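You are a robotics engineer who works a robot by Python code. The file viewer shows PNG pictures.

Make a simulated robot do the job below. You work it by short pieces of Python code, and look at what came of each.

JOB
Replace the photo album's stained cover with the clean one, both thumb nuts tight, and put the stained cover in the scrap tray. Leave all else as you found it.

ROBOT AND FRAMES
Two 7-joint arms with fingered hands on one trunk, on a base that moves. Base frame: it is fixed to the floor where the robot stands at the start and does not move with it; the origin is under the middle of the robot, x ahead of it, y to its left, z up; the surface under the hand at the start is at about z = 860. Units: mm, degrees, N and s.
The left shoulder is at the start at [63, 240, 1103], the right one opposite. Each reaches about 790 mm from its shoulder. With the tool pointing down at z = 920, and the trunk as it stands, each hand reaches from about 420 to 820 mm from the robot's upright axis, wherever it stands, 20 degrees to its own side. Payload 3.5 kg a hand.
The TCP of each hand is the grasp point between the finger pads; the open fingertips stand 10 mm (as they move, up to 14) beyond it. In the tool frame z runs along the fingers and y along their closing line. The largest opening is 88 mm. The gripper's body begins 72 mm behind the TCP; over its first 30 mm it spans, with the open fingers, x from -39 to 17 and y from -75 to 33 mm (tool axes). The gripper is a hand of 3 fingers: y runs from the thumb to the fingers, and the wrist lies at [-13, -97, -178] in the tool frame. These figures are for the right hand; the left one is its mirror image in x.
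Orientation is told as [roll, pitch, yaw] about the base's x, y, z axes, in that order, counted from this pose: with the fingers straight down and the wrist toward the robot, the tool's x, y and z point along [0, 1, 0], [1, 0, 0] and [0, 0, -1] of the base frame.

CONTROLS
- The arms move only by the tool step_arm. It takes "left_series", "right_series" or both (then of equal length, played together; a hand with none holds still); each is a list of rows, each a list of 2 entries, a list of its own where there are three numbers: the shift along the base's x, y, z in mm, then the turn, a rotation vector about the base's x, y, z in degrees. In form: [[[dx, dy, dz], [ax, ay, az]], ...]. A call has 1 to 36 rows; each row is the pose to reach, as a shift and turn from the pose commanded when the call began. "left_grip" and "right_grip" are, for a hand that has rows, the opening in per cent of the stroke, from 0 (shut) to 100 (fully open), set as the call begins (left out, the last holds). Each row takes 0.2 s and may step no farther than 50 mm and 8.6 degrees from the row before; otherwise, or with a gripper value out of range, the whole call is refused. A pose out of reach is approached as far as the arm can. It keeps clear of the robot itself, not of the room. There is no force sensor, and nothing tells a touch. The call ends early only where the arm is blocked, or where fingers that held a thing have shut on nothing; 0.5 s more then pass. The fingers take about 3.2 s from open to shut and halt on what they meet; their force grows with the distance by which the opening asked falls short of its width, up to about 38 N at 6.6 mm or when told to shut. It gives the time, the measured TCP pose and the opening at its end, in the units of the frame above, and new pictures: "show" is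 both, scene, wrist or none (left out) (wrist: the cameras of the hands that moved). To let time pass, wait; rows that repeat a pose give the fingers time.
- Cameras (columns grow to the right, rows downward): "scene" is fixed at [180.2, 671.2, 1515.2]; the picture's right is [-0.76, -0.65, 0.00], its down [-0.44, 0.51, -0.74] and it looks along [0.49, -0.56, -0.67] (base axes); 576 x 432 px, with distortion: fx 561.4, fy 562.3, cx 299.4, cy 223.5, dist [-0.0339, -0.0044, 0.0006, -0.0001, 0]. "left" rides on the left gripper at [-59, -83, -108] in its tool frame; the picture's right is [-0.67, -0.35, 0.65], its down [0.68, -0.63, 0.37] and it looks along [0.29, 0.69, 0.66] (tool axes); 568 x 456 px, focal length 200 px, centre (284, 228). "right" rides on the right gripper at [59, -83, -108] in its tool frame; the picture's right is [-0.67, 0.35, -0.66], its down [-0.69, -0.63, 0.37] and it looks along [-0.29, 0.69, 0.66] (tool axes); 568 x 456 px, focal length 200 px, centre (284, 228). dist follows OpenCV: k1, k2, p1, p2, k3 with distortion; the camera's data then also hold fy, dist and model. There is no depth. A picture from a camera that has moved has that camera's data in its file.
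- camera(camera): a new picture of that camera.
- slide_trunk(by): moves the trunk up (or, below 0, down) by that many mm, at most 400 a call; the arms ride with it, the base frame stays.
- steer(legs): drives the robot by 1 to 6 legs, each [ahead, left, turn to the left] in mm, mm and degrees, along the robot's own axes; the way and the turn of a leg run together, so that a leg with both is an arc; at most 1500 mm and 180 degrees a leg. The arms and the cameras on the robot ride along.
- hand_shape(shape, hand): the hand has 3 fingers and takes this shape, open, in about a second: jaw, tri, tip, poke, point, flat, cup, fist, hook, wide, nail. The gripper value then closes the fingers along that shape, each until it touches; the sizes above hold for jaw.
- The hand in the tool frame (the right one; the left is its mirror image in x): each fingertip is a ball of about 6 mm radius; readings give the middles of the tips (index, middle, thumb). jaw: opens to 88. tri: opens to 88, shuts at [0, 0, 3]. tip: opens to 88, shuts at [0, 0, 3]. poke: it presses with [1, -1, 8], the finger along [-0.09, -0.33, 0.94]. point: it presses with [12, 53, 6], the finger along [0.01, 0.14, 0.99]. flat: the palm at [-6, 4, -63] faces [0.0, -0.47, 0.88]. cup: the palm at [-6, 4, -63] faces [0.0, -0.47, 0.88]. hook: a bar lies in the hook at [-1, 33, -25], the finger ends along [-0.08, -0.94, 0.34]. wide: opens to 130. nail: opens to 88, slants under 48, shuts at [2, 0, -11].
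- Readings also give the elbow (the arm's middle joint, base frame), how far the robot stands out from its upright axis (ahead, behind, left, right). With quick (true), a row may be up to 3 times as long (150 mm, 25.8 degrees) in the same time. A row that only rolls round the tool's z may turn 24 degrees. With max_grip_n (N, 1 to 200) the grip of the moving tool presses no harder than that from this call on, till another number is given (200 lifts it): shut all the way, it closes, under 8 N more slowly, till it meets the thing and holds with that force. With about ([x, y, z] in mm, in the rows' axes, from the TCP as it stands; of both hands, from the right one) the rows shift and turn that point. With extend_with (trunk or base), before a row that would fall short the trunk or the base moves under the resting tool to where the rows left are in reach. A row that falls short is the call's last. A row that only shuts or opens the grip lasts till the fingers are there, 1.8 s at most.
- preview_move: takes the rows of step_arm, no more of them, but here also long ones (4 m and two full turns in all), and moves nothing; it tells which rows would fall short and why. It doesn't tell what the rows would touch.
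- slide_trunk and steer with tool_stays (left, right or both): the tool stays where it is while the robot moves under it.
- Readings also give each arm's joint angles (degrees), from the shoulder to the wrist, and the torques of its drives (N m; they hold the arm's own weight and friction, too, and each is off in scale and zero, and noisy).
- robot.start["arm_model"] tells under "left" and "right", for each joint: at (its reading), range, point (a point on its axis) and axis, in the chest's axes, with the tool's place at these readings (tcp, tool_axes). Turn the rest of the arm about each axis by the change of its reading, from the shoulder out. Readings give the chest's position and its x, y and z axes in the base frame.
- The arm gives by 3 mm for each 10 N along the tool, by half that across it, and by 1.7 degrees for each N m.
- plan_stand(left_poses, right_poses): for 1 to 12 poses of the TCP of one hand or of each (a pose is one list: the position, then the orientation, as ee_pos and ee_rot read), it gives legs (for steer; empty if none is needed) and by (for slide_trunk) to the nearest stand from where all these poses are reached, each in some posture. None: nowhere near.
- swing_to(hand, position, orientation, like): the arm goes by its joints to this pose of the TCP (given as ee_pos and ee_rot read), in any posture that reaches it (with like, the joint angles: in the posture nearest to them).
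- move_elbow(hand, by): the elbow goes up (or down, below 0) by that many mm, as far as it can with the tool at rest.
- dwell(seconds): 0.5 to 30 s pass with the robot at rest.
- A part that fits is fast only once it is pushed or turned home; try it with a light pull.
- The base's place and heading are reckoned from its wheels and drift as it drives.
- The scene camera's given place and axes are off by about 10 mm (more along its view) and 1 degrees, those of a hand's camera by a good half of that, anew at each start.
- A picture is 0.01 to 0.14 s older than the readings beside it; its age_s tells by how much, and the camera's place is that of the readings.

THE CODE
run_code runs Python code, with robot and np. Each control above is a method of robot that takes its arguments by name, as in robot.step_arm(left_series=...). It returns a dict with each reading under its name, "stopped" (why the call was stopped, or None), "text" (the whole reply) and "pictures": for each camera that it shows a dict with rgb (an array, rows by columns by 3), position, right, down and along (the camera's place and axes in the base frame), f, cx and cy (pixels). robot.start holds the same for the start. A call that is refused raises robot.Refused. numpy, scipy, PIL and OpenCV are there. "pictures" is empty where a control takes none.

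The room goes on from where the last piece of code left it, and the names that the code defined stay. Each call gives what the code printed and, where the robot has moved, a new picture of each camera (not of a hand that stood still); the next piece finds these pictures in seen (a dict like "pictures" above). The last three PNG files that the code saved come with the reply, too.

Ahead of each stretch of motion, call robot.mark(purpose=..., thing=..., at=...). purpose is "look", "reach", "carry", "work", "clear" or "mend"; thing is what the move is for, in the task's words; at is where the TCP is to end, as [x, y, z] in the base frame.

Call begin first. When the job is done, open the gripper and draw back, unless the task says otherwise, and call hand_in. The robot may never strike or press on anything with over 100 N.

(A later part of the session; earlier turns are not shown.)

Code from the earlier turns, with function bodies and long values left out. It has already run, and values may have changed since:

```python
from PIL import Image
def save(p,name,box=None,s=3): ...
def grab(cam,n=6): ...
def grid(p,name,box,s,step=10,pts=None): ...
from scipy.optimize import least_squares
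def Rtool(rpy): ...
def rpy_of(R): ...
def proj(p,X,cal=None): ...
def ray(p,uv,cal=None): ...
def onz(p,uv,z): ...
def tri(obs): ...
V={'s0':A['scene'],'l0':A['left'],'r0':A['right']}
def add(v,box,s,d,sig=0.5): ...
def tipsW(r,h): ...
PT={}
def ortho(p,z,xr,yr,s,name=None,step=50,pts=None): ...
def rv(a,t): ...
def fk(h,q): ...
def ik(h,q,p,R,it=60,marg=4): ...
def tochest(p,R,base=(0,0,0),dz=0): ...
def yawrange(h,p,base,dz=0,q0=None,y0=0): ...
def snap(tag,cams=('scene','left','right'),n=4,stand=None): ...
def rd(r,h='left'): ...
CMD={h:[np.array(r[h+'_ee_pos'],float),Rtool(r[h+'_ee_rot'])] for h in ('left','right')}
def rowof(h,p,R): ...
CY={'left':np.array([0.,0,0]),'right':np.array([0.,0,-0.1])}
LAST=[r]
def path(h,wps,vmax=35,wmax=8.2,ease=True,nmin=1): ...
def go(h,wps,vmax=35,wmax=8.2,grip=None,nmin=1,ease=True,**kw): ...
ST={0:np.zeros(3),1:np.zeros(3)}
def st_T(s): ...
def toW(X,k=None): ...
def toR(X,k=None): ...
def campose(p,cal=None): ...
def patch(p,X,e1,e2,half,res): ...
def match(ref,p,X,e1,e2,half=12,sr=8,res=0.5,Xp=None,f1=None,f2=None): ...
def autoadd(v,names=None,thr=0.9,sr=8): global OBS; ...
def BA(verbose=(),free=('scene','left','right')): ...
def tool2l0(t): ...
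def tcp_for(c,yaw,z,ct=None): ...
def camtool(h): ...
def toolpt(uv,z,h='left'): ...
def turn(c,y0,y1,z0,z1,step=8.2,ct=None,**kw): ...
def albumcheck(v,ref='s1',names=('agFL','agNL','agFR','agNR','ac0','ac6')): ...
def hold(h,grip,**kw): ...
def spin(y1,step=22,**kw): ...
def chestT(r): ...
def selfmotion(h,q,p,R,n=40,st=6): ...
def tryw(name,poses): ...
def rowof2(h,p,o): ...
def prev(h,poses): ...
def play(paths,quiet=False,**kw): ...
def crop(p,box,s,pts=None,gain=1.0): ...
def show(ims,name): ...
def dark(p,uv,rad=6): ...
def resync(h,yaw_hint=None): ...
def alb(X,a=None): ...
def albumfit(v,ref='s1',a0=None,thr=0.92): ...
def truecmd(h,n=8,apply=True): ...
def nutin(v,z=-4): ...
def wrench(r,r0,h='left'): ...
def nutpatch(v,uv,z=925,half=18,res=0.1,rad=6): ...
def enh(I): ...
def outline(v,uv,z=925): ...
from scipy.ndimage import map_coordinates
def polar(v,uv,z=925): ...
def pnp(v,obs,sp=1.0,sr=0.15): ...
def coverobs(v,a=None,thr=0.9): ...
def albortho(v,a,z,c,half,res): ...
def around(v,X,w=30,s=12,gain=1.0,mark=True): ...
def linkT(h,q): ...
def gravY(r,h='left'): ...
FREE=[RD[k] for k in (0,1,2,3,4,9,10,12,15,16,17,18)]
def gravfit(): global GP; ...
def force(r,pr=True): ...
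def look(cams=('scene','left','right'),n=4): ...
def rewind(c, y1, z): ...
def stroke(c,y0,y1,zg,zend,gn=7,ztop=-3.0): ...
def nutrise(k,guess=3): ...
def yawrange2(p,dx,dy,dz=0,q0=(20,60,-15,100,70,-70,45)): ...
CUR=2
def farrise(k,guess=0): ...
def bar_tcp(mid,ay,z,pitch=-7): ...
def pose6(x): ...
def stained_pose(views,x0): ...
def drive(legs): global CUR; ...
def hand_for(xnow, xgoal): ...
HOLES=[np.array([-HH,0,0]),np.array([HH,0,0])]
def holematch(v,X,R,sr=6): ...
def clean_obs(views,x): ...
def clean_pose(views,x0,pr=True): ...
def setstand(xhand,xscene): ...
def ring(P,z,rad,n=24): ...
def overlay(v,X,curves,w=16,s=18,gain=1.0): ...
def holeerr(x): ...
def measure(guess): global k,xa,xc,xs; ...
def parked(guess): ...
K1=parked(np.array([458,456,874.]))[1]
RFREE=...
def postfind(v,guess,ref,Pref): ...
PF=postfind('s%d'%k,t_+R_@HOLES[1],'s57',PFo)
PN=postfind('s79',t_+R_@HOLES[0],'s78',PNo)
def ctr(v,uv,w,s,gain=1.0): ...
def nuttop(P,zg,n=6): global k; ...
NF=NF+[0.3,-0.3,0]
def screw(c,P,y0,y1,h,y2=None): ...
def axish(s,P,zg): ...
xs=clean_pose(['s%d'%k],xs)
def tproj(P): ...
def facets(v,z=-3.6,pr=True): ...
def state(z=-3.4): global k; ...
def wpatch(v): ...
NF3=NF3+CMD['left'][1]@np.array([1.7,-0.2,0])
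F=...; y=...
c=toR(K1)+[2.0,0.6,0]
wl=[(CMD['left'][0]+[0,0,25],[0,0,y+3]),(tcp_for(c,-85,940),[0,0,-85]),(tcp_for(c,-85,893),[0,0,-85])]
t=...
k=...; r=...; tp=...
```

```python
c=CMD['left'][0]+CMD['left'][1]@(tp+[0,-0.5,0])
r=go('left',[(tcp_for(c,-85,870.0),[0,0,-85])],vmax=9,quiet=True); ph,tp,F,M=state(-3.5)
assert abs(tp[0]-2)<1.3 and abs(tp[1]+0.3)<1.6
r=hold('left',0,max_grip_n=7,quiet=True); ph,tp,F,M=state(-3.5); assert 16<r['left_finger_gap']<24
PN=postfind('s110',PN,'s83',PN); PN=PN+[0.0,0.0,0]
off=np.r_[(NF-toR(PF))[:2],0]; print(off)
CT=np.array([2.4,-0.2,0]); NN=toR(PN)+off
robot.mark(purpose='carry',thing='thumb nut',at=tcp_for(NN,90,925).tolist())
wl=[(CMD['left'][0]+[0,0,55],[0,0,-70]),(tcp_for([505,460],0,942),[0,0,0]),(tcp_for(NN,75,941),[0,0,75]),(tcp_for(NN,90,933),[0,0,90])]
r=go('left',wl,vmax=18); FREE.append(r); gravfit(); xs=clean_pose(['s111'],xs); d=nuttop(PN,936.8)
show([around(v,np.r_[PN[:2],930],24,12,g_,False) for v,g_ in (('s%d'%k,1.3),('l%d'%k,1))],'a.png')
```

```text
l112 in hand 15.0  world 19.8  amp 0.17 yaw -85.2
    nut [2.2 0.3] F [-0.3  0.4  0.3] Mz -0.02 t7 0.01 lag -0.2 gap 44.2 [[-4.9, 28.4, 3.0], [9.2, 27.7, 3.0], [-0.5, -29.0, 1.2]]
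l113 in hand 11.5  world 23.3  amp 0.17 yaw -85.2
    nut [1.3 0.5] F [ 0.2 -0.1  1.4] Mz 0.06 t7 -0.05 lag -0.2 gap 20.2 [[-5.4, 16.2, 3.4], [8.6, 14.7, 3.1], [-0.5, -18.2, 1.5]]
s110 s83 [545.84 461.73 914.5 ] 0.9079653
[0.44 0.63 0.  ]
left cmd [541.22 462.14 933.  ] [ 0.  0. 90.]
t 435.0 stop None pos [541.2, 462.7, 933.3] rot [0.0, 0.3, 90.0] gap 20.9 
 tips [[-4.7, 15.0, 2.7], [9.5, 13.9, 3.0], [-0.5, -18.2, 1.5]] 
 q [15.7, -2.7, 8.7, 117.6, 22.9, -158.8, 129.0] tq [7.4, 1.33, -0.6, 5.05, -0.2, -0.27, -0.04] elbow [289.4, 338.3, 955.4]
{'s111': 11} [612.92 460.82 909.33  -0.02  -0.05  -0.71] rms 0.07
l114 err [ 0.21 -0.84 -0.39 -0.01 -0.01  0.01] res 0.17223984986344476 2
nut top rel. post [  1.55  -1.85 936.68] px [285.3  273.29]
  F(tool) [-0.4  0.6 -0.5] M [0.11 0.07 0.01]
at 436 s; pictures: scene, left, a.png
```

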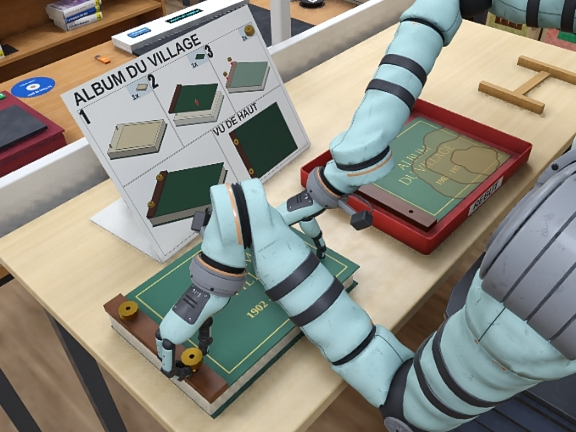

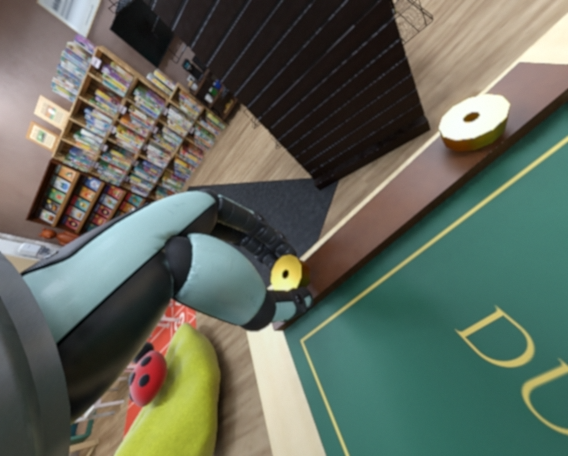

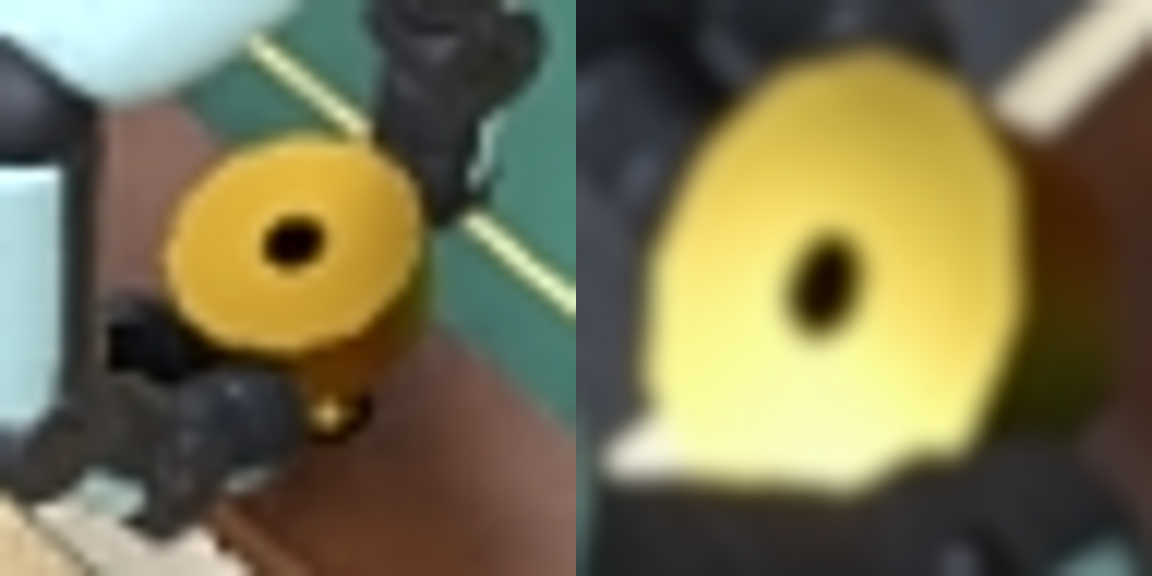

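```python
def harm2(v,X,rng=None,rad=5):
    h=dark(V[v],dark(V[v],proj(V[v],X),rad+2),rad); c=onz(V[v],h,X[2]); th=np.radians(np.arange(0,360,3.) if rng is None else np.arange(*rng,3.)); rr=np.arange(10.5,16.5,0.05)
    P=c+np.c_[np.outer(np.cos(th),rr).ravel(),np.outer(np.sin(th),rr).ravel(),np.zeros(th.size*rr.size)]; q=proj(V[v],P)
    I=np.stack([map_coordinates(V[v]['rgb'][:,:,j].astype(float),[q[:,1],q[:,0]],order=3) for j in range(3)],-1).reshape(len(th),len(rr),3)
    G=np.linalg.norm(np.gradient(I,axis=1),axis=2); gm=G.max(1); W=np.clip(G-0.6*gm[:,None],0,None); ro=(W*rr).sum(1)/W.sum(1); w=np.clip(gm/np.percentile(gm,70),0,1)
    E=c+np.c_[ro*np.cos(th),ro*np.sin(th),0*th]; cam=campose(V[v])[0]
    def f(a):
        n=np.r_[np.tan(np.radians(a[:2])),1]; D=E-cam; Q=cam+D*(((c-cam)@n)/(D@n))[:,None]; return (np.linalg.norm(Q-c,axis=1)-a[2])*w
    return least_squares(f,[0,0,13.2],loss='cauchy',f_scale=0.2).x
rows=[]
for j,X in ((26,alb(PT['nutN'],np.array([25.9,14.9,-5.33]))+[-.3,-.7,2.3]),(28,alb(PT['nutN'],np.array([25.9,14.9,-5.33]))+[-.3,-.7,3]),(k,np.r_[PN[:2],0]+d)):
    print(j,'scene',harm2('s%d'%j,X),'left',harm2('l%d'%j,X,(-20,200),6))
    if j!=26: rows.append(np.hstack([ctr(c_+str(j),proj(V[c_+str(j)],X),w,s,g_) for c_,w,s,g_ in (('s',16,18,1.2),('l',32,9,1.2))]))
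Image.fromarray(np.vstack(rows)).save('a.png')
```

```text
26 scene [ 0.03 -1.28 13.29] left [ 0.83 -1.7  13.52]
28 scene [ 0.33 -0.67 13.32] left [ 0.58 -1.81 13.55]
114 scene [ 1.27  0.74 13.27] left [ 2.26 -1.01 13.52]
at 436 s; pictures: a.png
```

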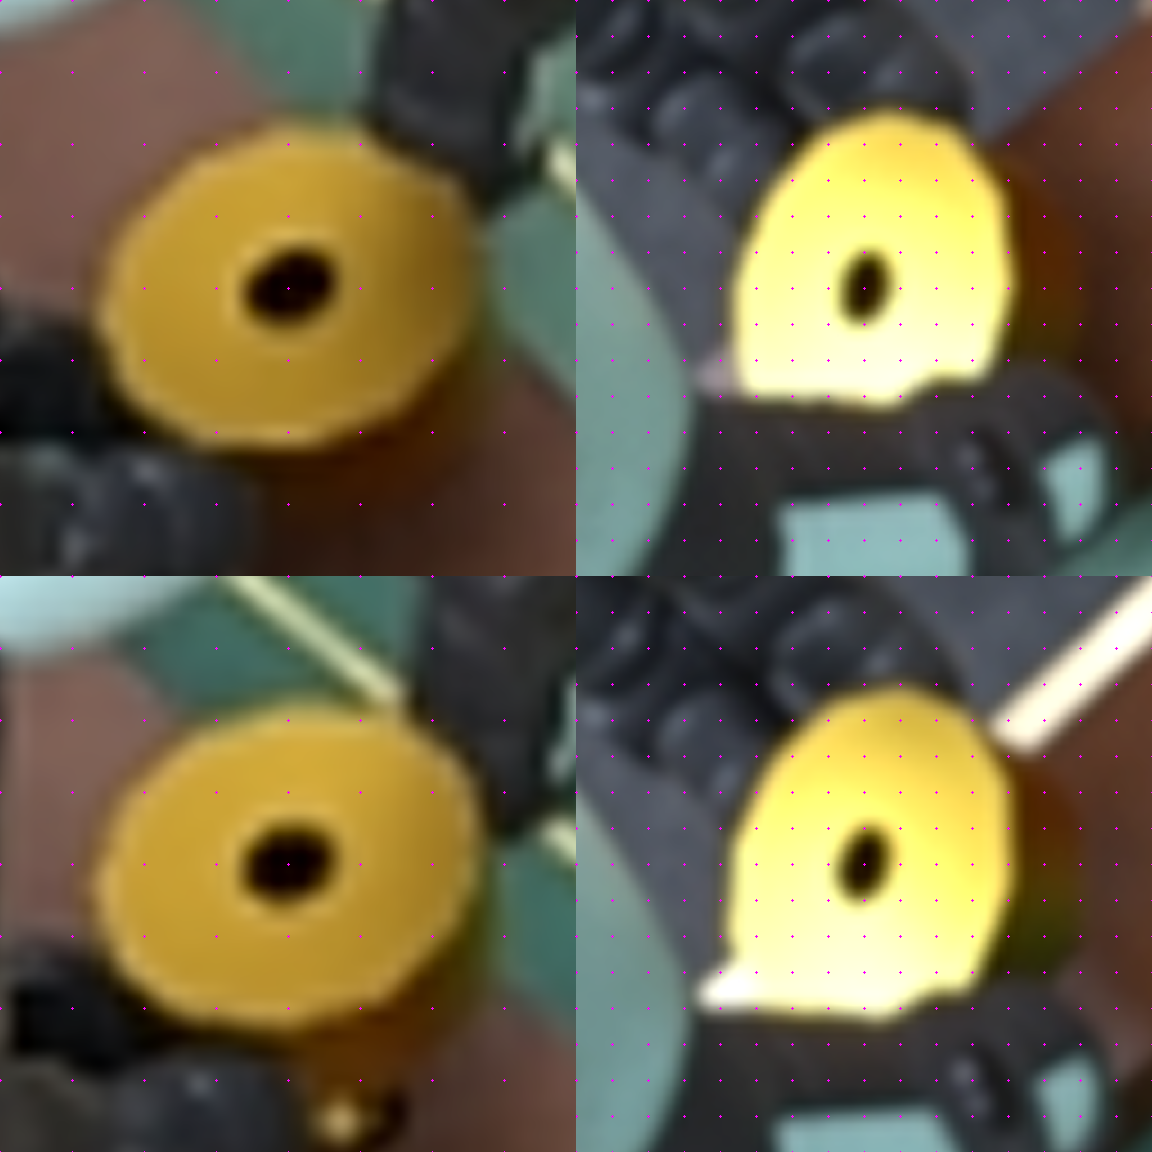

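```python
lean=np.array([0.3,0.3,0])
r=go('left',[(CMD['left'][0]-0.85*(np.r_[d[:2],0]-lean)+[0,0,-2.7],CY['left'])],vmax=2,quiet=True); d=nuttop(PN,934)
if np.linalg.norm(d[:2]-lean[:2])<1.3:
    p=CMD['left'][0]-0.8*(np.r_[d[:2],0]-lean)
    r=go('left',[(p+[0,0,-1],CY['left']),(p+[0,0,-(d[2]-927.6)],CY['left'])],vmax=1.5); d=nuttop(PN,928.4); print(axish('s%d'%k,PN,928.4))
show([around(v,np.r_[PN[:2],926],24,12,g_,False) for v,g_ in (('s%d'%k,1.3),('l%d'%k,1))],'a.png')
```

```text
l115 err [ 0.2  -0.91 -0.4  -0.01 -0.01  0.01] res 0.1921920687928491 2
nut top rel. post [  0.17  -0.05 934.12] px [285.18 273.54]
  F(tool) [ 0.6 -0.8 -0.9] M [ 0.04 -0.03 -0.02]
left cmd [540.26 464.25 923.78] [ 0.  0. 90.]
t 440.3 stop None pos [540.5, 463.5, 924.5] rot [0.0, 0.3, 90.0] gap 20.6 
 tips [[-4.7, 15.0, 2.7], [9.5, 13.9, 3.0], [-0.4, -19.5, 2.7]] 
 q [14.6, -1.7, 8.0, 116.8, 22.8, -156.8, 129.1] tq [7.15, 0.92, -0.16, 4.82, -0.24, -0.08, -0.02] elbow [282.5, 344.1, 951.0]
l116 err [ 0.47 -0.64 -0.54  0.   -0.01  0.01] res 0.21370860043310813 2
nut top rel. post [ -0.05  -0.23 928.21] px [285.07 273.74]
  F(tool) [-1.7  1.7  1. ] M [0.08 0.05 0.01]
(np.float64(928.34), np.float64(0.14))
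at 441 s; pictures: scene, left, a.png
```

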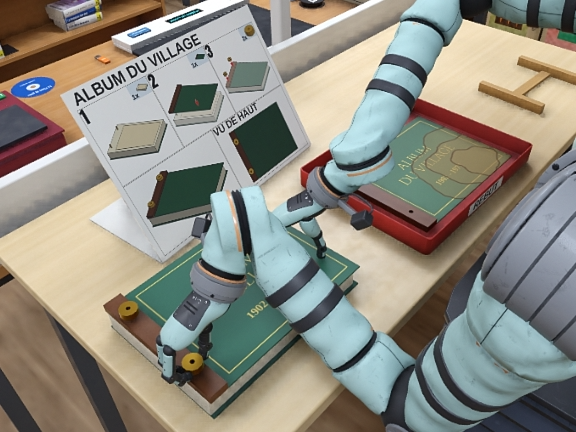

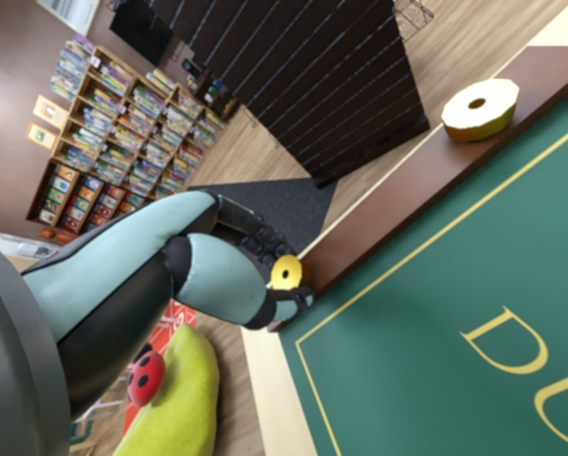

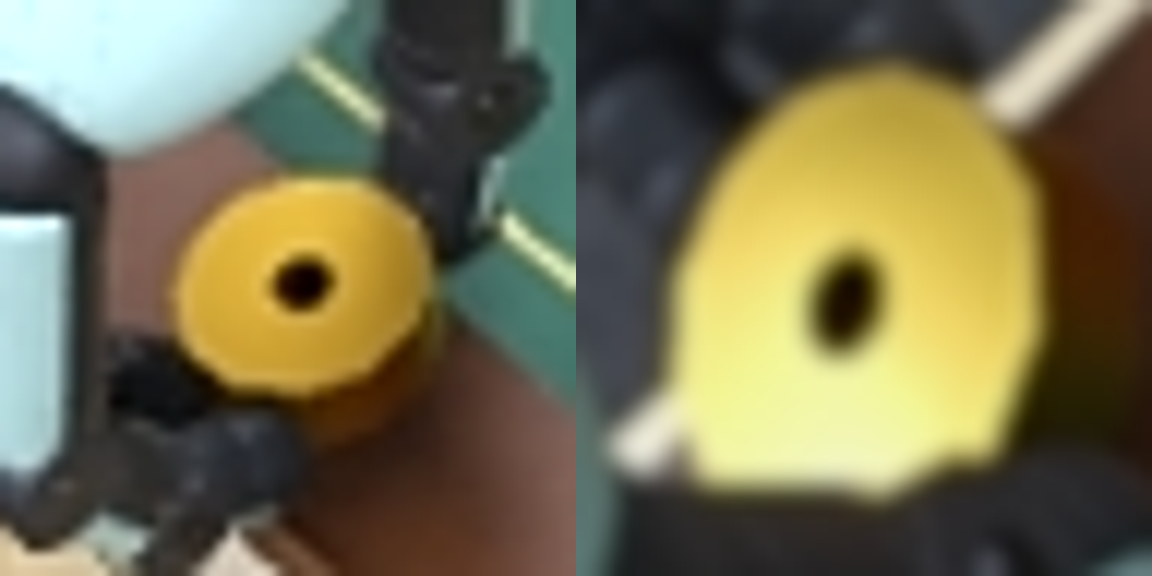

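```python
CT=np.array([2.0,-0.5,0]); NN=np.array([538.3,463.3,925]); z=CMD['left'][0][2]; h0=928.34
t=prev('left',[(tcp_for(NN,yy,923),[0,0,yy]) for yy in list(range(70,-191,-20))+list(range(-170,91,20))]); print(t.split('\n')[0]); assert t.startswith('every')
robot.mark(purpose='work',thing='near thumb nut',at=[NN[0],NN[1],921])
r=turn(NN,90,-190,z,z-0.7); ph,tp,F,M=state(-3.8); tot=280
assert np.abs(F).max()<7
r=rewind(NN,90,h0-tot/360-3.4); d=nuttop(PN,h0-tot/360); print(axish('s%d'%k,PN,927.5),h0-tot/360); nutin('l%d'%k,-3.4)
```

```text
every row is in reach
left cmd [538.15 465.36 923.08] [   0.    0. -190.]
t 450.1 stop None pos [538.5, 464.0, 922.8] rot [0.0, 0.0, 169.9] gap 20.0 
 tips [[-3.6, 14.7, 3.1], [10.2, 13.7, 2.4], [0.0, -17.7, 2.1]] 
 q [51.2, 62.4, -59.9, 90.8, 149.4, -143.9, -94.9] tq [10.65, 8.85, 5.27, 0.11, -0.41, -0.53, 0.14] elbow [392.9, 576.4, 1166.8]
l117 in hand 15.0  world 4.9  amp 0.27 yaw 169.9
    nut [ 2.9 -0.2] F [-3.3  0.1  0. ] Mz -0.09 t7 0.17 lag -0.1 gap 20.0 [[-3.6, 14.7, 3.1], [10.2, 13.7, 2.4], [0.0, -17.7, 2.1]]
left cmd [540.3  463.8  924.16] [ 0.  0. 90.]
t 455.8 stop None pos [540.1, 463.9, 924.5] rot [-0.3, 0.5, 90.2] gap 43.0 
 tips [[-4.8, 28.0, 3.4], [8.7, 28.0, 4.1], [0.2, -28.5, 1.5]] 
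 q [14.0, 1.7, 5.7, 116.9, 33.8, -165.0, 139.9] tq [7.0, 1.27, -0.3, 5.15, -0.23, -0.29, 0.0] elbow [284.4, 359.6, 954.6]
l118 err [ 0.98 -1.26 -1.15  0.   -0.02  0.03] res 0.10474430523402134 1
nut top rel. post [  0.2   -0.03 927.51] px [284.62 274.24]
  F(tool) [ 0.1 -0.5 -0.6] M [ 0.02  0.05 -0.06]
(np.float64(927.68), np.float64(0.12)) 927.5622222222222
l118 [284.62 274.24] [ 2.74 -0.3  -3.4 ]
at 456 s; pictures: scene, left
```

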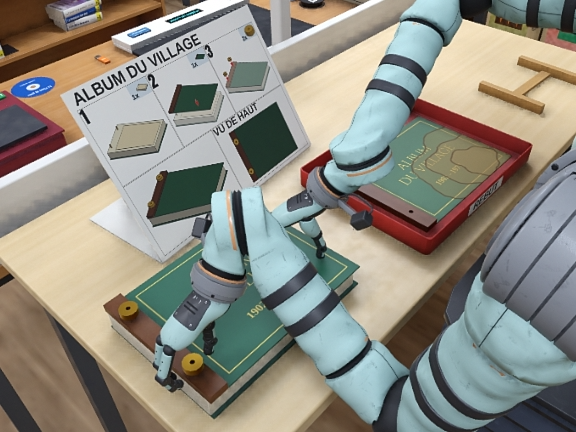

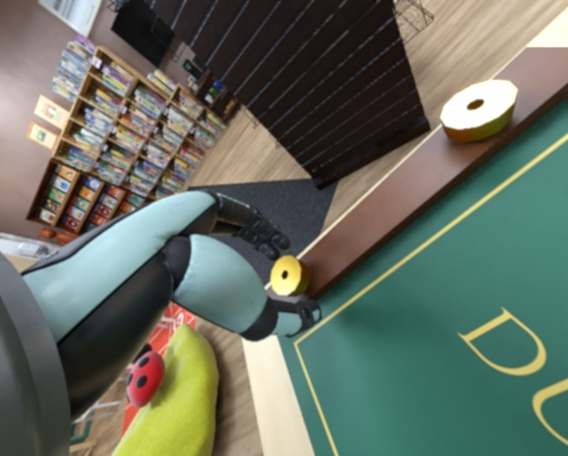

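```python
NN=NN+[-0.3,-0.6,0]; y0=90
for i in range(4):
    z=CMD['left'][0][2]; y1=y0-280
    r=hold('left',0,max_grip_n=7,quiet=True)
    r=turn(NN,y0,y1,z,z-1.1,quiet=True); tot+=280; ph,tp,F,M=state(-3.6)
    assert np.abs(F).max()<7 and abs(tp[0]-2)<3.5
    y0=80 if i<3 else 10
    r=rewind(NN,y0,h0-tot/360-3.3); k=look(); hh=axish('s%d'%k,PN,h0-tot/360); print('== total',tot,hh,round(h0-tot/360,2)); tp=nutin('l%d'%k,-3.4)
    if i<3 and abs(hh[0]-(h0-tot/360))>0.5: break
```

```text
l119 in hand 14.6  world 5.4  amp 0.12 yaw 170.0
    nut [ 2.9 -0.6] F [ 0.3  1.4 -0.9] Mz 0.01 t7 0.04 lag 0.0 gap 19.6 [[-5.0, 14.0, 3.9], [10.2, 14.8, 3.3], [-1.0, -18.1, 1.9]]
left cmd [540.06 462.85 923.48] [ 0.  0. 80.]
t 473.2 stop None pos [540.5, 462.4, 924.8] rot [0.0, 0.2, 80.2] gap 43.1 
 tips [[-4.9, 26.7, 3.0], [9.8, 26.9, 2.9], [-1.1, -28.9, 2.9]] 
 q [11.1, 6.7, 2.1, 120.3, 36.0, -159.0, 131.4] tq [6.05, 2.48, 0.44, 5.23, -0.22, -0.29, -0.01] elbow [266.4, 389.2, 949.9]
== total 560 (np.float64(927.06), np.float64(0.07)) 926.78
l120 [285.68 273.56] [ 1.75 -0.49 -3.4 ]
l121 in hand 2.4  world 7.7  amp 0.21 yaw 160.1
    nut [ 3.2 -0.3] F [0.7 1.9 1.3] Mz 0.04 t7 -0.04 lag 0.1 gap 19.6 [[-4.7, 13.9, 2.0], [9.4, 15.6, 3.7], [0.3, -18.0, 2.7]]
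left cmd [540.06 462.85 922.71] [ 0.  0. 80.]
t 488.9 stop None pos [542.0, 462.5, 923.6] rot [0.1, 0.4, 79.9] gap 42.0 
 tips [[-4.3, 27.8, 2.8], [10.2, 27.8, 4.9], [-0.2, -28.5, 3.0]] 
 q [10.9, 9.8, 0.2, 120.2, 44.6, -164.7, 139.6] tq [5.85, 2.62, 0.51, 5.36, -0.28, -0.19, -0.03] elbow [268.6, 400.2, 953.0]
== total 840 (np.float64(926.24), np.float64(0.11)) 926.01
l122 [285.2  273.51] [ 2.09 -0.18 -3.4 ]
l123 in hand 28.7  world 11.1  amp 0.08 yaw 159.8
    nut [2.8 0.3] F [-0.3  2.8  0.2] Mz 0.08 t7 0.02 lag -0.2 gap 18.6 [[-5.1, 13.9, 2.8], [10.2, 14.9, 2.9], [-1.2, -18.1, 3.8]]
left cmd [540.06 462.85 921.93] [ 0.  0. 80.]
t 503.9 stop None pos [541.0, 463.4, 922.3] rot [0.0, 0.3, 80.0] gap 43.8 
 tips [[-5.1, 26.7, 3.1], [9.0, 28.0, 2.7], [-0.2, -29.1, 1.6]] 
 q [10.9, 9.7, 0.0, 120.2, 44.8, -165.0, 140.3] tq [6.12, 3.0, 0.91, 4.97, -0.21, -0.26, -0.01] elbow [266.2, 401.6, 951.5]
== total 1120 (np.float64(925.6), np.float64(0.08)) 925.23
l124 [284.79 272.92] [ 2.19  0.4  -3.4 ]
l125 in hand 28.4  world 11.6  amp 0.04 yaw 160.0
    nut [ 3.  -0.3] F [-1.9  0.5  0.8] Mz -0.05 t7 0.13 lag 0.0 gap 21.3 [[-3.6, 14.8, 3.2], [8.1, 13.6, 3.5], [-0.6, -18.1, 2.1]]
left cmd [538.84 460.82 921.15] [ 0.  0. 10.]
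t 518.6 stop None pos [539.3, 463.7, 921.1] rot [-0.5, -0.1, 9.9] gap 41.3 
 tips [[-4.4, 28.0, 3.5], [11.6, 19.3, 1.1], [-0.6, -29.1, 2.7]] 
 q [16.0, 84.6, -42.3, 130.1, 45.8, -66.9, 96.5] tq [4.9, 9.62, 4.46, 1.92, -0.12, -0.21, -0.04] elbow [253.2, 647.6, 1202.8]
== total 1400 (np.float64(920.0), np.float64(3.37)) 924.45
l126 [295.58 271.39] [-5.81 -4.59 -3.4 ]
at 519 s; pictures: scene, left
```

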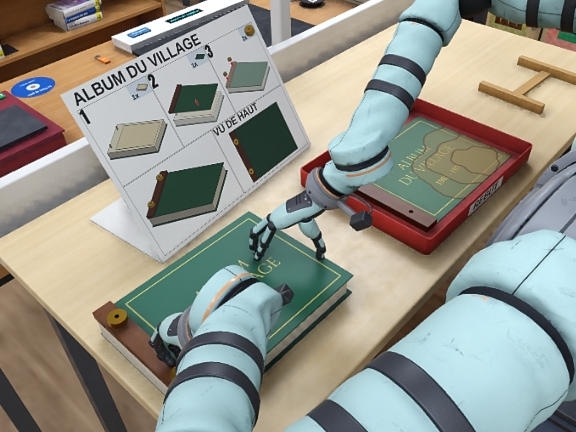

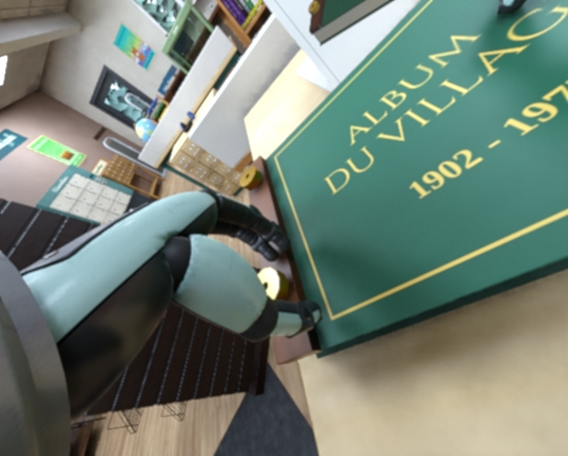

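```python
FREE.pop(); gravfit()
print(LAST[0]['text']); force(LAST[0]); print(wrench(LAST[0],RFREE,'right'))
x125=clean_pose(['s124'],xs)
xn=clean_pose(['s%d'%k],xs+[0,17,0,0,0,0]); xn2=clean_pose(['l%d'%k,'r%d'%k],xn)
grid(V['l%d'%k],'a.png',(200,150,360,370),5)
grid(V['s%d'%k],'b.png',(80,200,370,420),4)
save(V['r%d'%k],'c.png',s=2)
```

```text
time_s: 518.6
left_ee_pos: [539.3, 463.7, 921.1]
left_ee_rot: [-0.5, -0.1, 9.9]
left_finger_gap: 41.3
left_shape: jaw
left_fingertips: [[-4.4, 28.0, 3.5], [11.6, 19.3, 1.1], [-0.6, -29.1, 2.7]]
left_joint angles: [16.0, 84.6, -42.3, 130.1, 45.8, -66.9, 96.5]
left_joint torques: [4.9, 9.62, 4.46, 1.92, -0.12, -0.21, -0.04]
left_elbow: [253.2, 647.6, 1202.8]
right_ee_pos: [586.5, 228.3, 908.2]
right_ee_rot: [0.0, -1.0, 40.3]
right_finger_gap: 77.9
right_shape: jaw
right_fingertips: [[5.2, 49.2, 2.0], [-9.1, 52.2, 3.0], [1.5, -45.9, 0.5]]
right_joint angles: [94.1, 16.4, -107.7, 94.5, -154.2, 50.6, -103.0]
right_joint torques: [7.0, 2.66, -0.5, 0.19, 1.0, 0.7, -0.01]
right_elbow: [523.3, -83.0, 1255.9]
left joints allow a turn about the tool's z of: [30.0, -50.0]
trunk travel left (down, up): [-319.0, 136.0]
robot x, y, heading: [172.2, 109.5, 0.5]
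stands out: [476.0, 262.0, 604.0, 299.0]
chest position: [156.9, 114.8, 1244.6]
chest axes: [[0.9987, 0.0108, -0.0502], [-0.011, 0.9999, -0.0024], [0.0501, 0.0029, 0.9987]]
  F(tool) [ 0.9 -1.  -0.1] M [-0.04  0.   -0.02]
(array([-1.81, -4.64, 12.06]), array([-0.11,  0.05,  0.2 ]))
{'s124': 4} [613.11 460.63 909.12   0.01   0.03  -0.75] rms 0.03
{'s126': 3} [613.16 480.28 909.07  -0.06  -0.07  -1.49] rms 0.0
{'l126': 8, 'r126': 9} [615.2  482.05 910.38   0.56  -0.17  -1.42] rms 0.51
at 519 s; pictures: a.png, b.png, c.png
```

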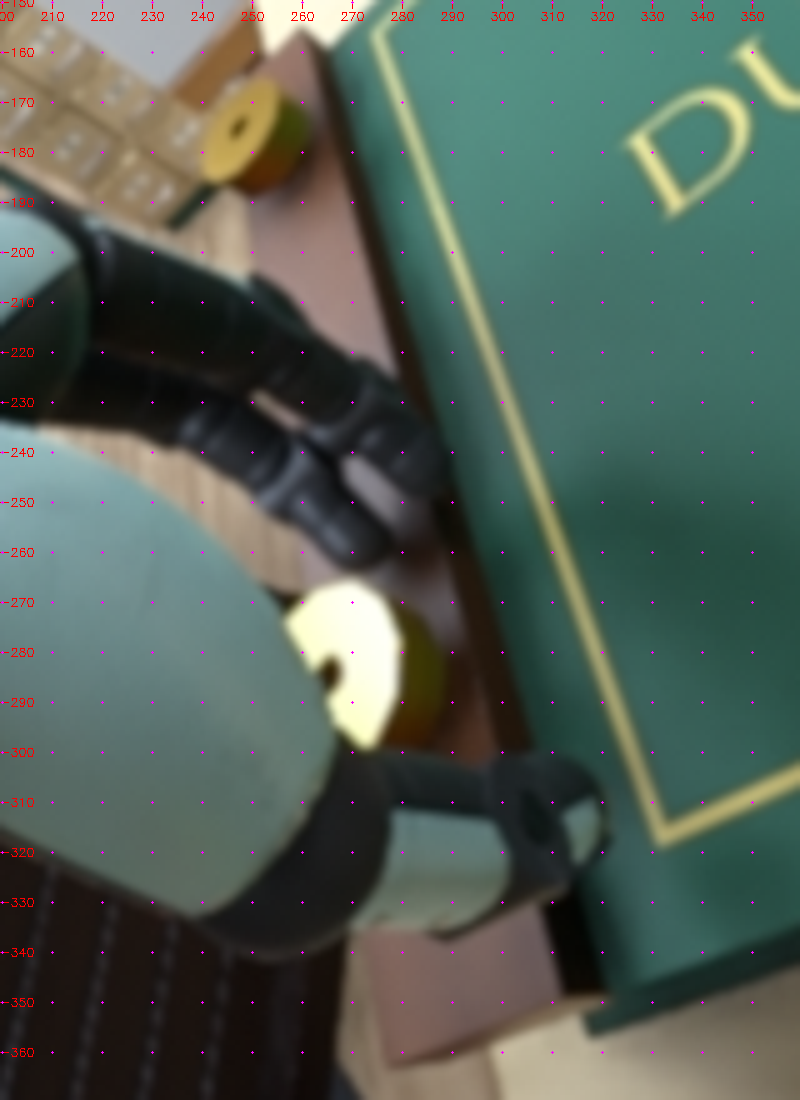

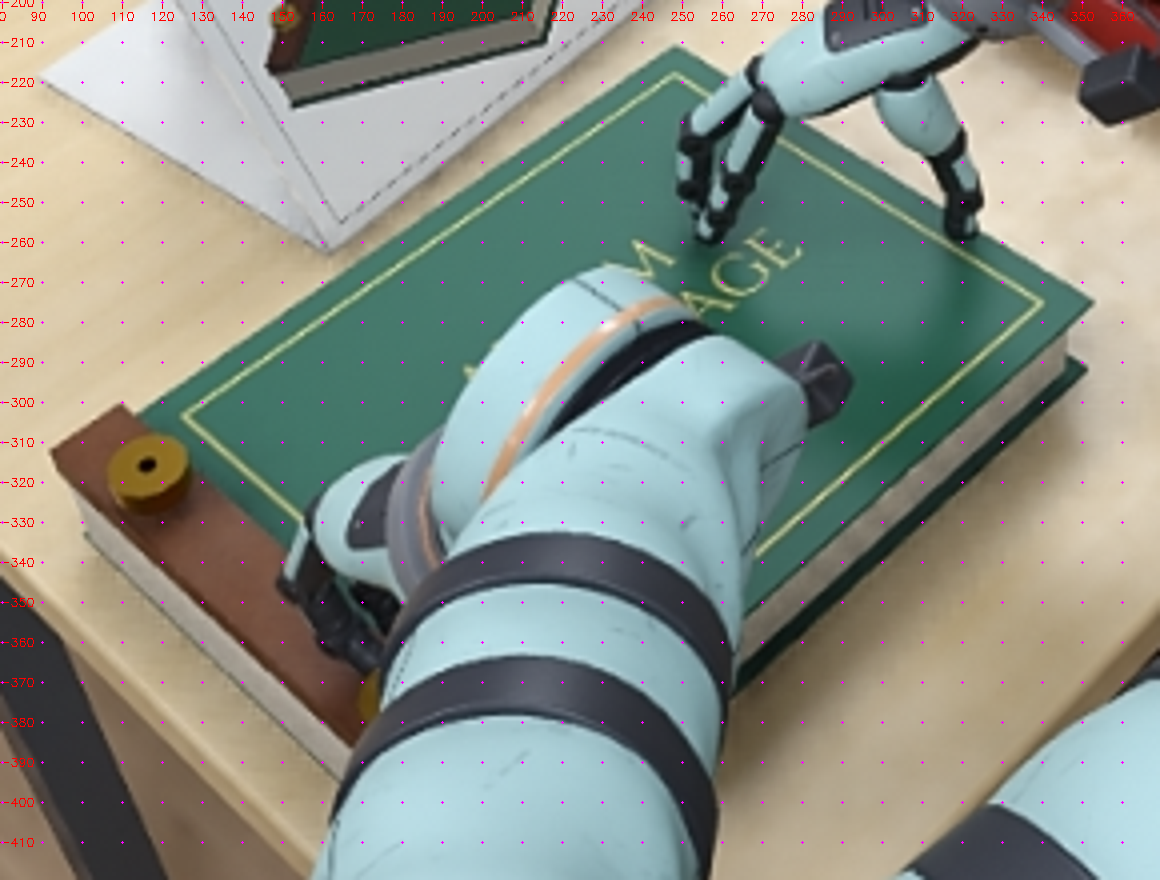

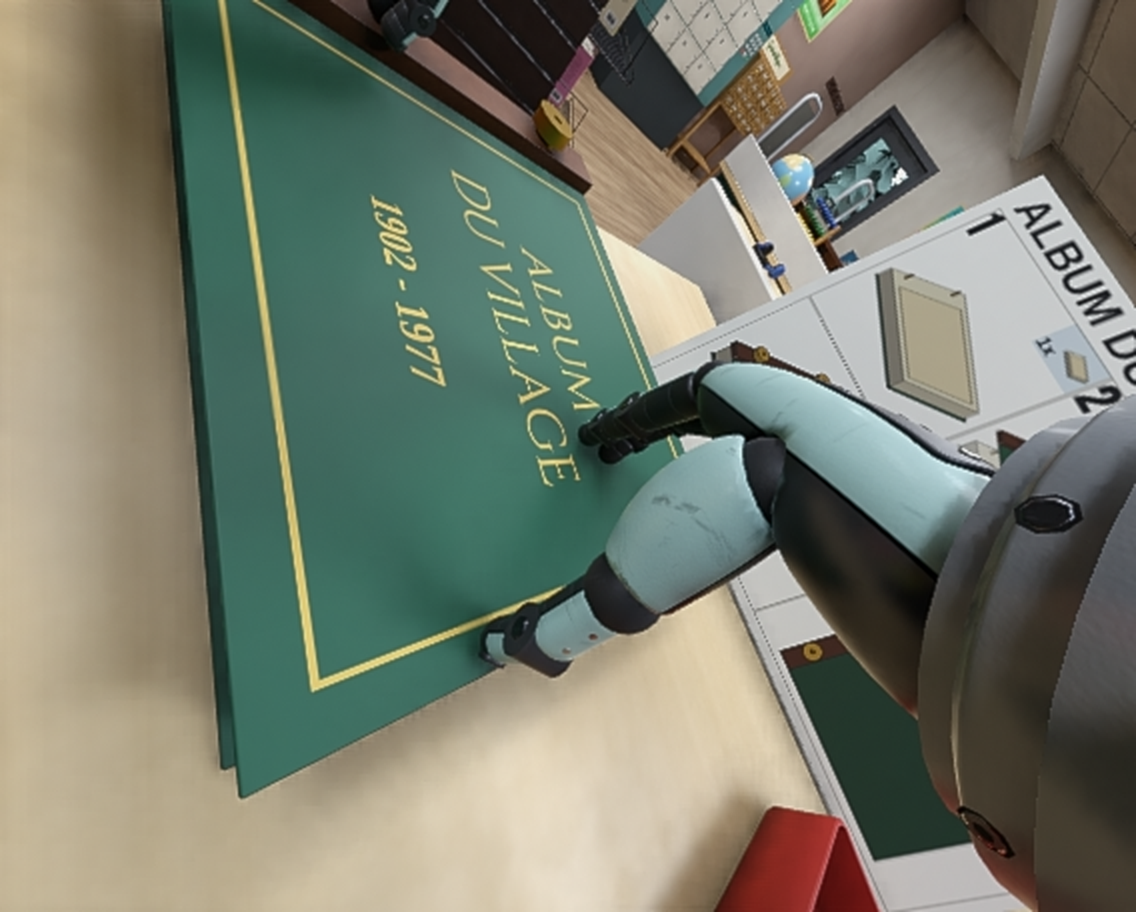

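```python
truecmd('left',apply=False); truecmd('right',apply=False)
k=look(); print(k)
print([ (f['robot x, y, heading'],f['left_joint angles'],f['left_ee_rot']) for f in FREE[-6:]])
```

```text
cmd offset [ 3.05 -0.56 -0.45]
cmd offset [-0.05 -1.23  0.27]
127
[([172.2, 109.3, 0.5], [-9.0, 54.1, 2.5, 113.8, 118.9, -98.7, -41.5], [0.1, 0.3, -85.2]), ([172.2, 109.3, 0.5], [15.7, -2.7, 8.7, 117.6, 22.9, -158.8, 129.0], [0.0, 0.3, 90.0]), ([172.2, 109.3, 0.5], [14.0, 1.7, 5.7, 116.9, 33.8, -165.0, 139.9], [-0.3, 0.5, 90.2]), ([172.2, 109.3, 0.5], [11.1, 6.7, 2.1, 120.3, 36.0, -159.0, 131.4], [0.0, 0.2, 80.2]), ([172.2, 109.3, 0.5], [10.9, 9.8, 0.2, 120.2, 44.6, -164.7, 139.6], [0.1, 0.4, 79.9]), ([172.2, 109.3, 0.5], [10.9, 9.7, 0.0, 120.2, 44.8, -165.0, 140.3], [0.0, 0.3, 80.0])]
at 522 s; pictures: scene
```

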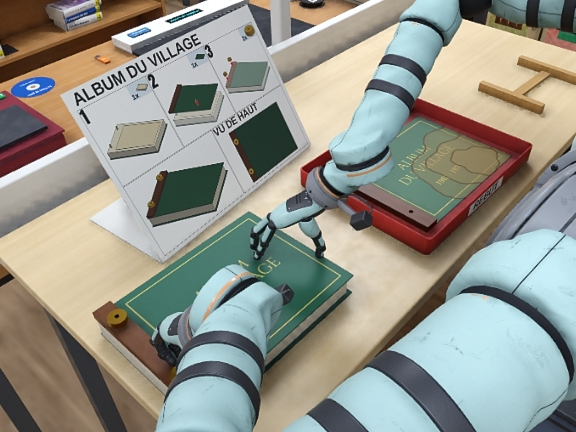

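```python
save(V['l%d'%k],'a.png',s=2); save(V['r%d'%k],'b.png',s=2); save(V['s%d'%k],'c.png',box=(80,190,380,432),s=4)
print(CMD, LAST[0]['left_ee_pos'])
print(robot.preview_move(left_series=[[[0,0,1],[0,0,0]]])['text'])
print(robot.preview_move(right_series=[[[0,0,1],[0,0,0]]])['text'])
```

```text
{'left': [array([538.84, 460.82, 921.15]), array([[-0.17,  0.98,  0.  ],
       [ 0.98,  0.17,  0.  ],
       [ 0.  ,  0.  , -1.  ]])], 'right': [array([585.85, 225.22, 902.  ]), array([[-0.64,  0.77,  0.  ],
       [ 0.77,  0.64,  0.  ],
       [ 0.  ,  0.  , -1.  ]])]} [539.3, 463.7, 921.1]
every row is in reach
left fingertips at the last pose, as now bent (base frame): [[567.0, 461.0, 919.0], [565.0, 474.0, 919.0], [510.0, 456.0, 920.0]]
every row is in reach
right fingertips at the last pose, as now bent (base frame): [[620.0, 260.0, 902.0], [629.0, 250.0, 900.0], [549.0, 197.0, 902.0]]
at 524 s; pictures: scene, a.png, b.png, c.png
```

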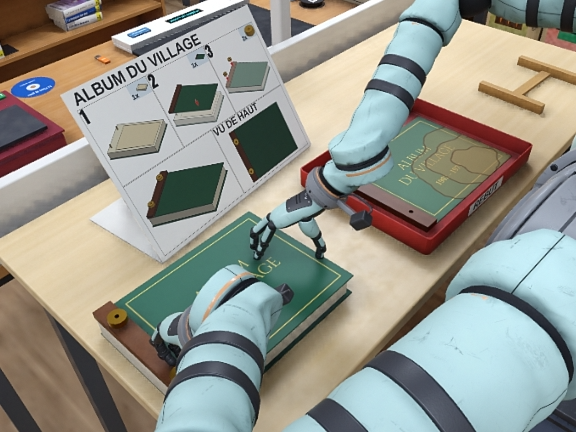

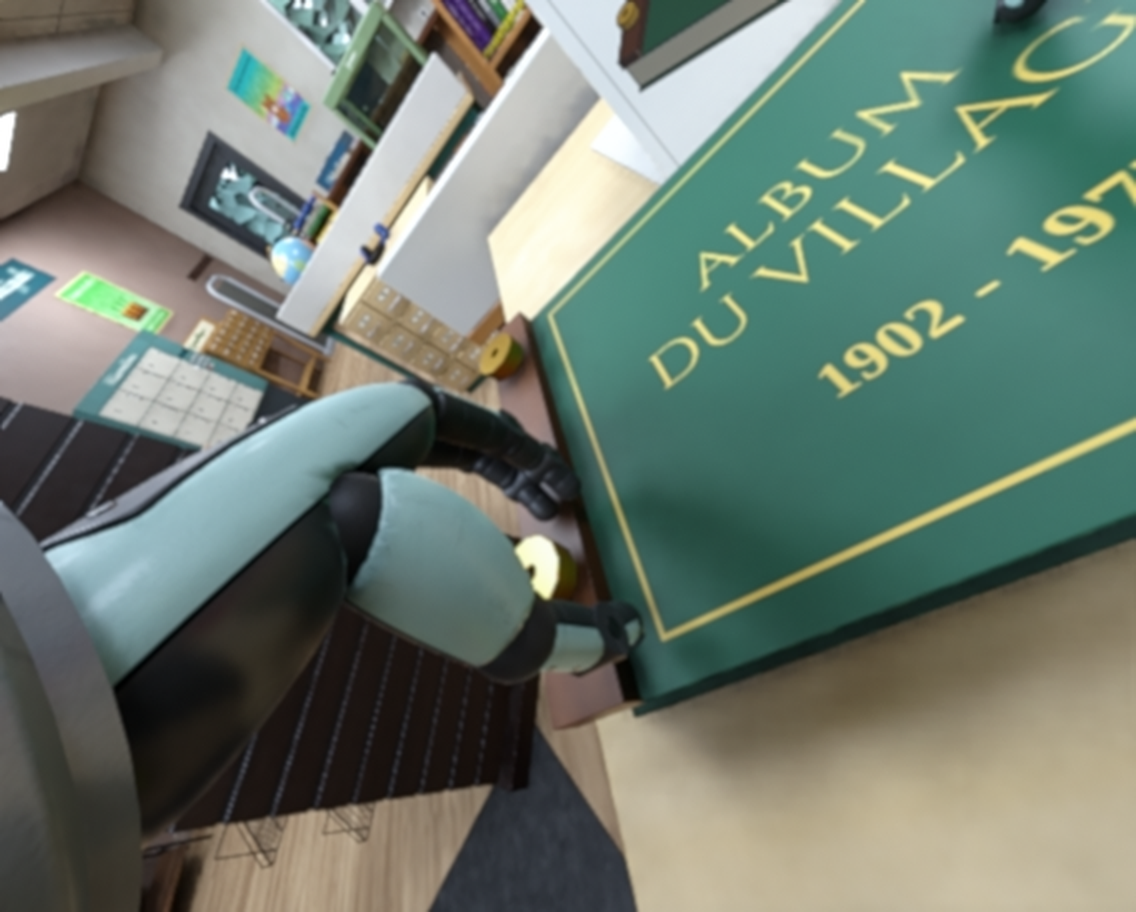

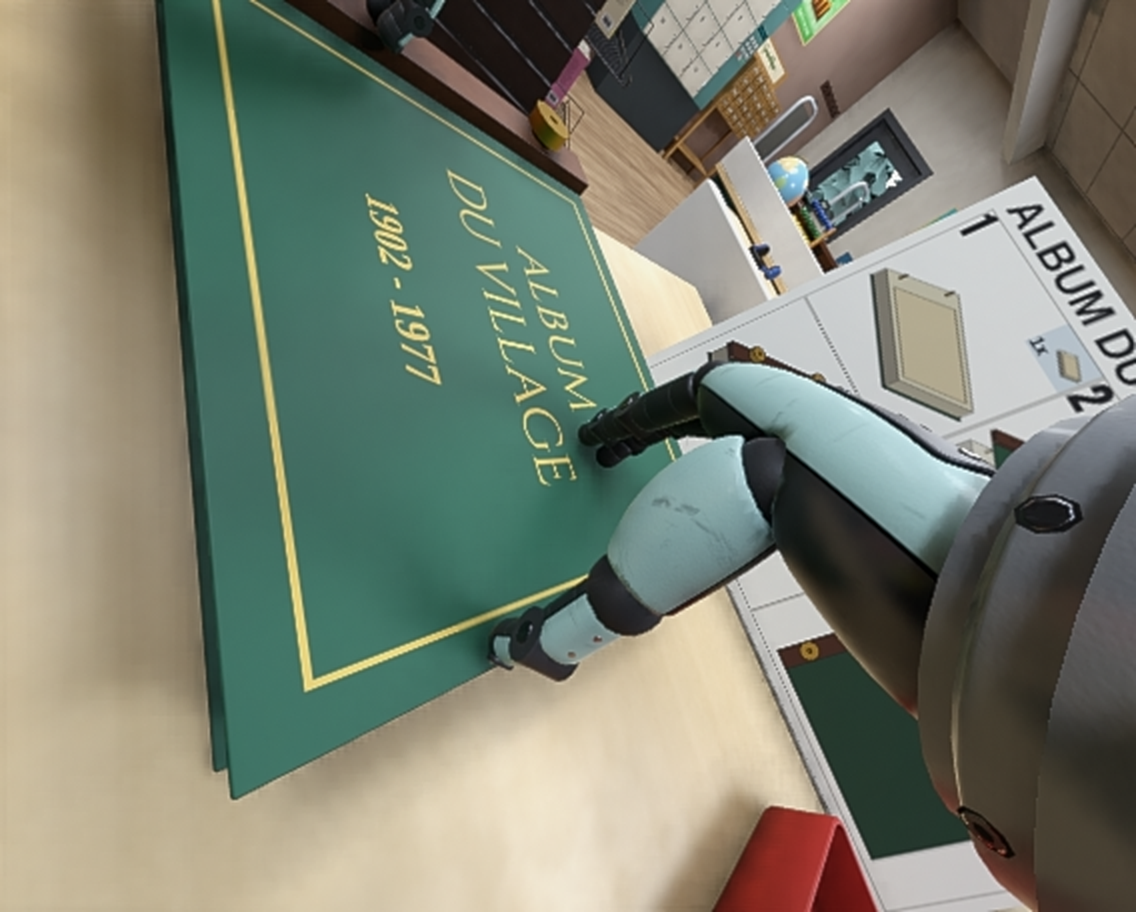

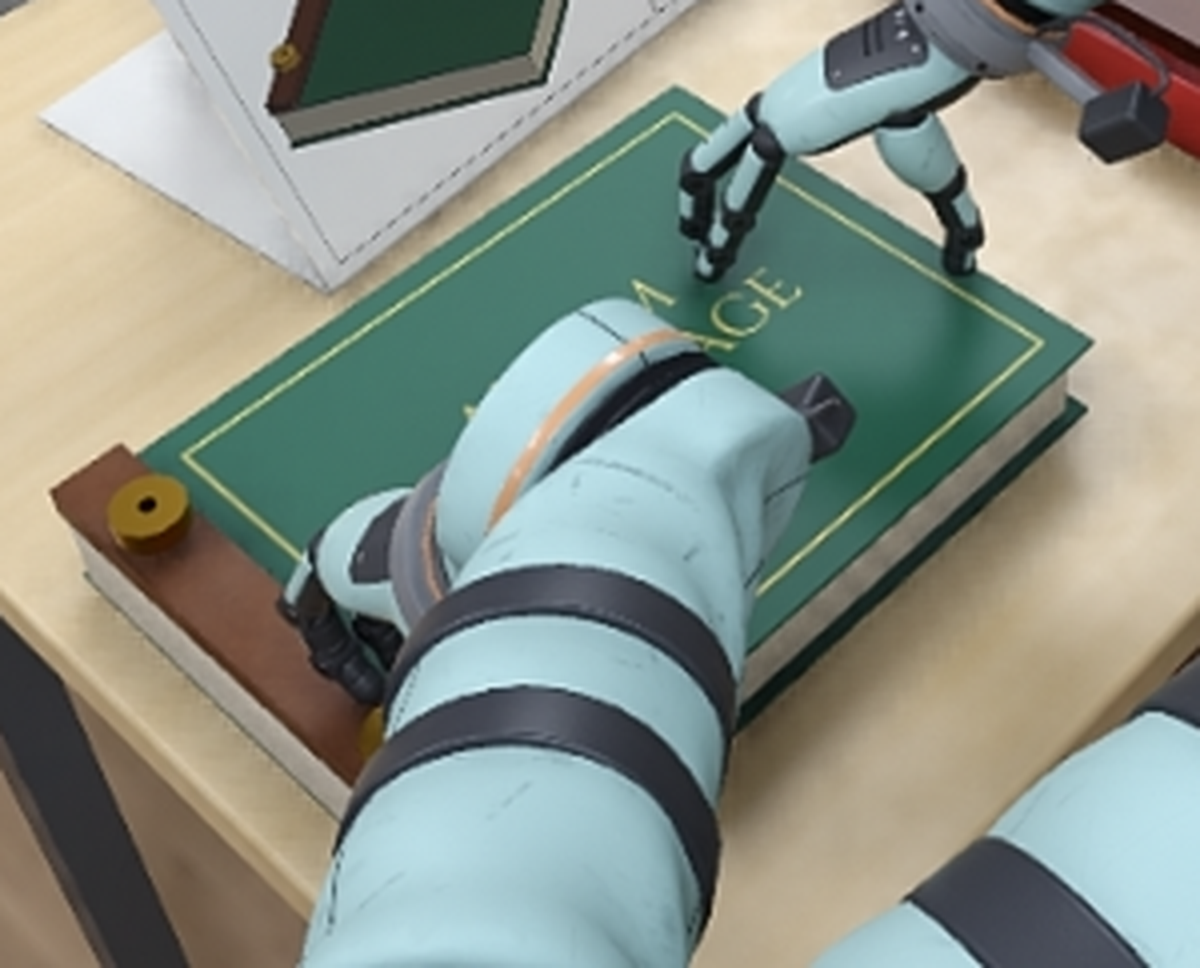

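```python
r=robot.camera(camera='left'); print(r.keys()); print(r['text'])
for v in ['l126','l127','r126','r127']: print(v,V[v]['position'],V[v]['along'])
for vs in (['s127'],['l127'],['r127'],['l127','r127']): clean_pose(vs,xn)
print(ST,CUR)
```

```text
dict_keys(['stopped', 'text', 'taken', 'pictures'])
taken
l126 [ 467.   391.2 1029.6] [ 0.64  0.4  -0.66]
l127 [ 467.8  389.  1029. ] [ 0.64  0.4  -0.66]
r126 [ 483.9  217.1 1016.2] [ 0.72  0.24 -0.65]
r127 [ 482.5  216.4 1016.4] [ 0.73  0.24 -0.64]
{'s127': 3} [613.2  480.25 909.02  -0.07  -0.07  -1.49] rms 0.0
{'l127': 8} [614.97 481.17 910.11   0.2    0.23  -1.56] rms 0.13
{'r127': 10} [613.19 481.64 909.55  -0.01  -0.11  -1.47] rms 0.1
{'l127': 8, 'r127': 9} [614.23 481.32 910.73   0.3   -0.04  -1.68] rms 0.46
{0: array([0., 0., 0.]), 1: array([0.66, 1.67, 0.05]), 2: array([0.44, 2.07, 0.05]), 3: array([2.26, 1.02, 0.05]), 4: array([2.26, 1.02, 0.05]), 5: array([ 6.59, -0.43, -0.8 ])} 5
at 526 s; pictures: none, as the robot has not moved
```

```python
xl=clean_pose(['l127'],xn); t,R=pose6(xl)
Hs=[t+R@m for m in HOLES]; print(Hs,[toR(h) for h in Hs], 'old NN',NN,'PN',PN,'PF',PF,'CT',CT)
xs_new=clean_pose(['s127'],xn); t2,R2=pose6(xs_new); print([t2+R2@m for m in HOLES])
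grid(V['l127'],'a.png',(240,240,330,330),10)
c=toR(min(Hs,key=lambda h:h[0]))
print(prev('left',[(tcp_for(c,y,921.3),[0,0,y]) for y in range(10,-201,-10)]))
am=robot.start['arm_model']['left']; print(am)
```

```text
{'l127': 8} [614.97 481.17 910.11   0.2    0.23  -1.56] rms 0.13
[array([547.12, 483.02, 910.38]), array([682.83, 479.33, 909.84])] [array([539.36, 482.61, 910.38]), array([675.11, 480.82, 909.84])] old NN [538.  462.7 925. ] PN [545.84 461.73 914.5 ] PF [681.53 459.68 914.5 ] CT [ 2.  -0.5  0. ]
{'s127': 3} [613.2  480.25 909.02  -0.07  -0.07  -1.49] rms 0.0
[array([545.34, 482.02, 908.94]), array([681.06, 478.48, 909.1 ])]
every row is in reach
left fingertips at the last pose, as now bent (base frame): [[515.0, 499.0, 918.0], [510.0, 486.0, 918.0], [567.0, 475.0, 919.0]]
{'at': [-9.37, 90.56, 54.09, 123.43, 123.36, -104.38, 64.84], 'range': [[-66.0, 170.0], [-23.0, 147.0], [-147.0, 147.0], [2.0, 144.0], [-164.0, 164.0], [-164.0, 164.0], [-172.0, 172.0]], 'point': [[36.7, 171.0, 1.1], [33.5, 238.3, 1.5], [29.2, 328.5, 2.8], [39.6, 539.7, 26.6], [105.7, 515.5, 91.7], [224.8, 412.1, 205.4], [265.7, 412.2, 168.6]], 'axis': [[0.0011, -0.9548, -0.2973], [0.9871, 0.0488, -0.1528], [0.047, -0.9988, -0.0152], [0.7095, 0.0441, -0.7034], [-0.6127, 0.5317, -0.5847], [-0.8961, -0.3668, -0.2498], [-0.7438, -0.0018, 0.6684]], 'slides': [False, False, False, False, False, False, False], 'tcp': [354.0, 399.9, 49.4], 'tool_axes': [[0.0005, 1.0, 0.0033], [0.9815, -0.0012, 0.1917], [0.1917, 0.0031, -0.9814]]}
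at 526 s; pictures: scene, right, a.png
```

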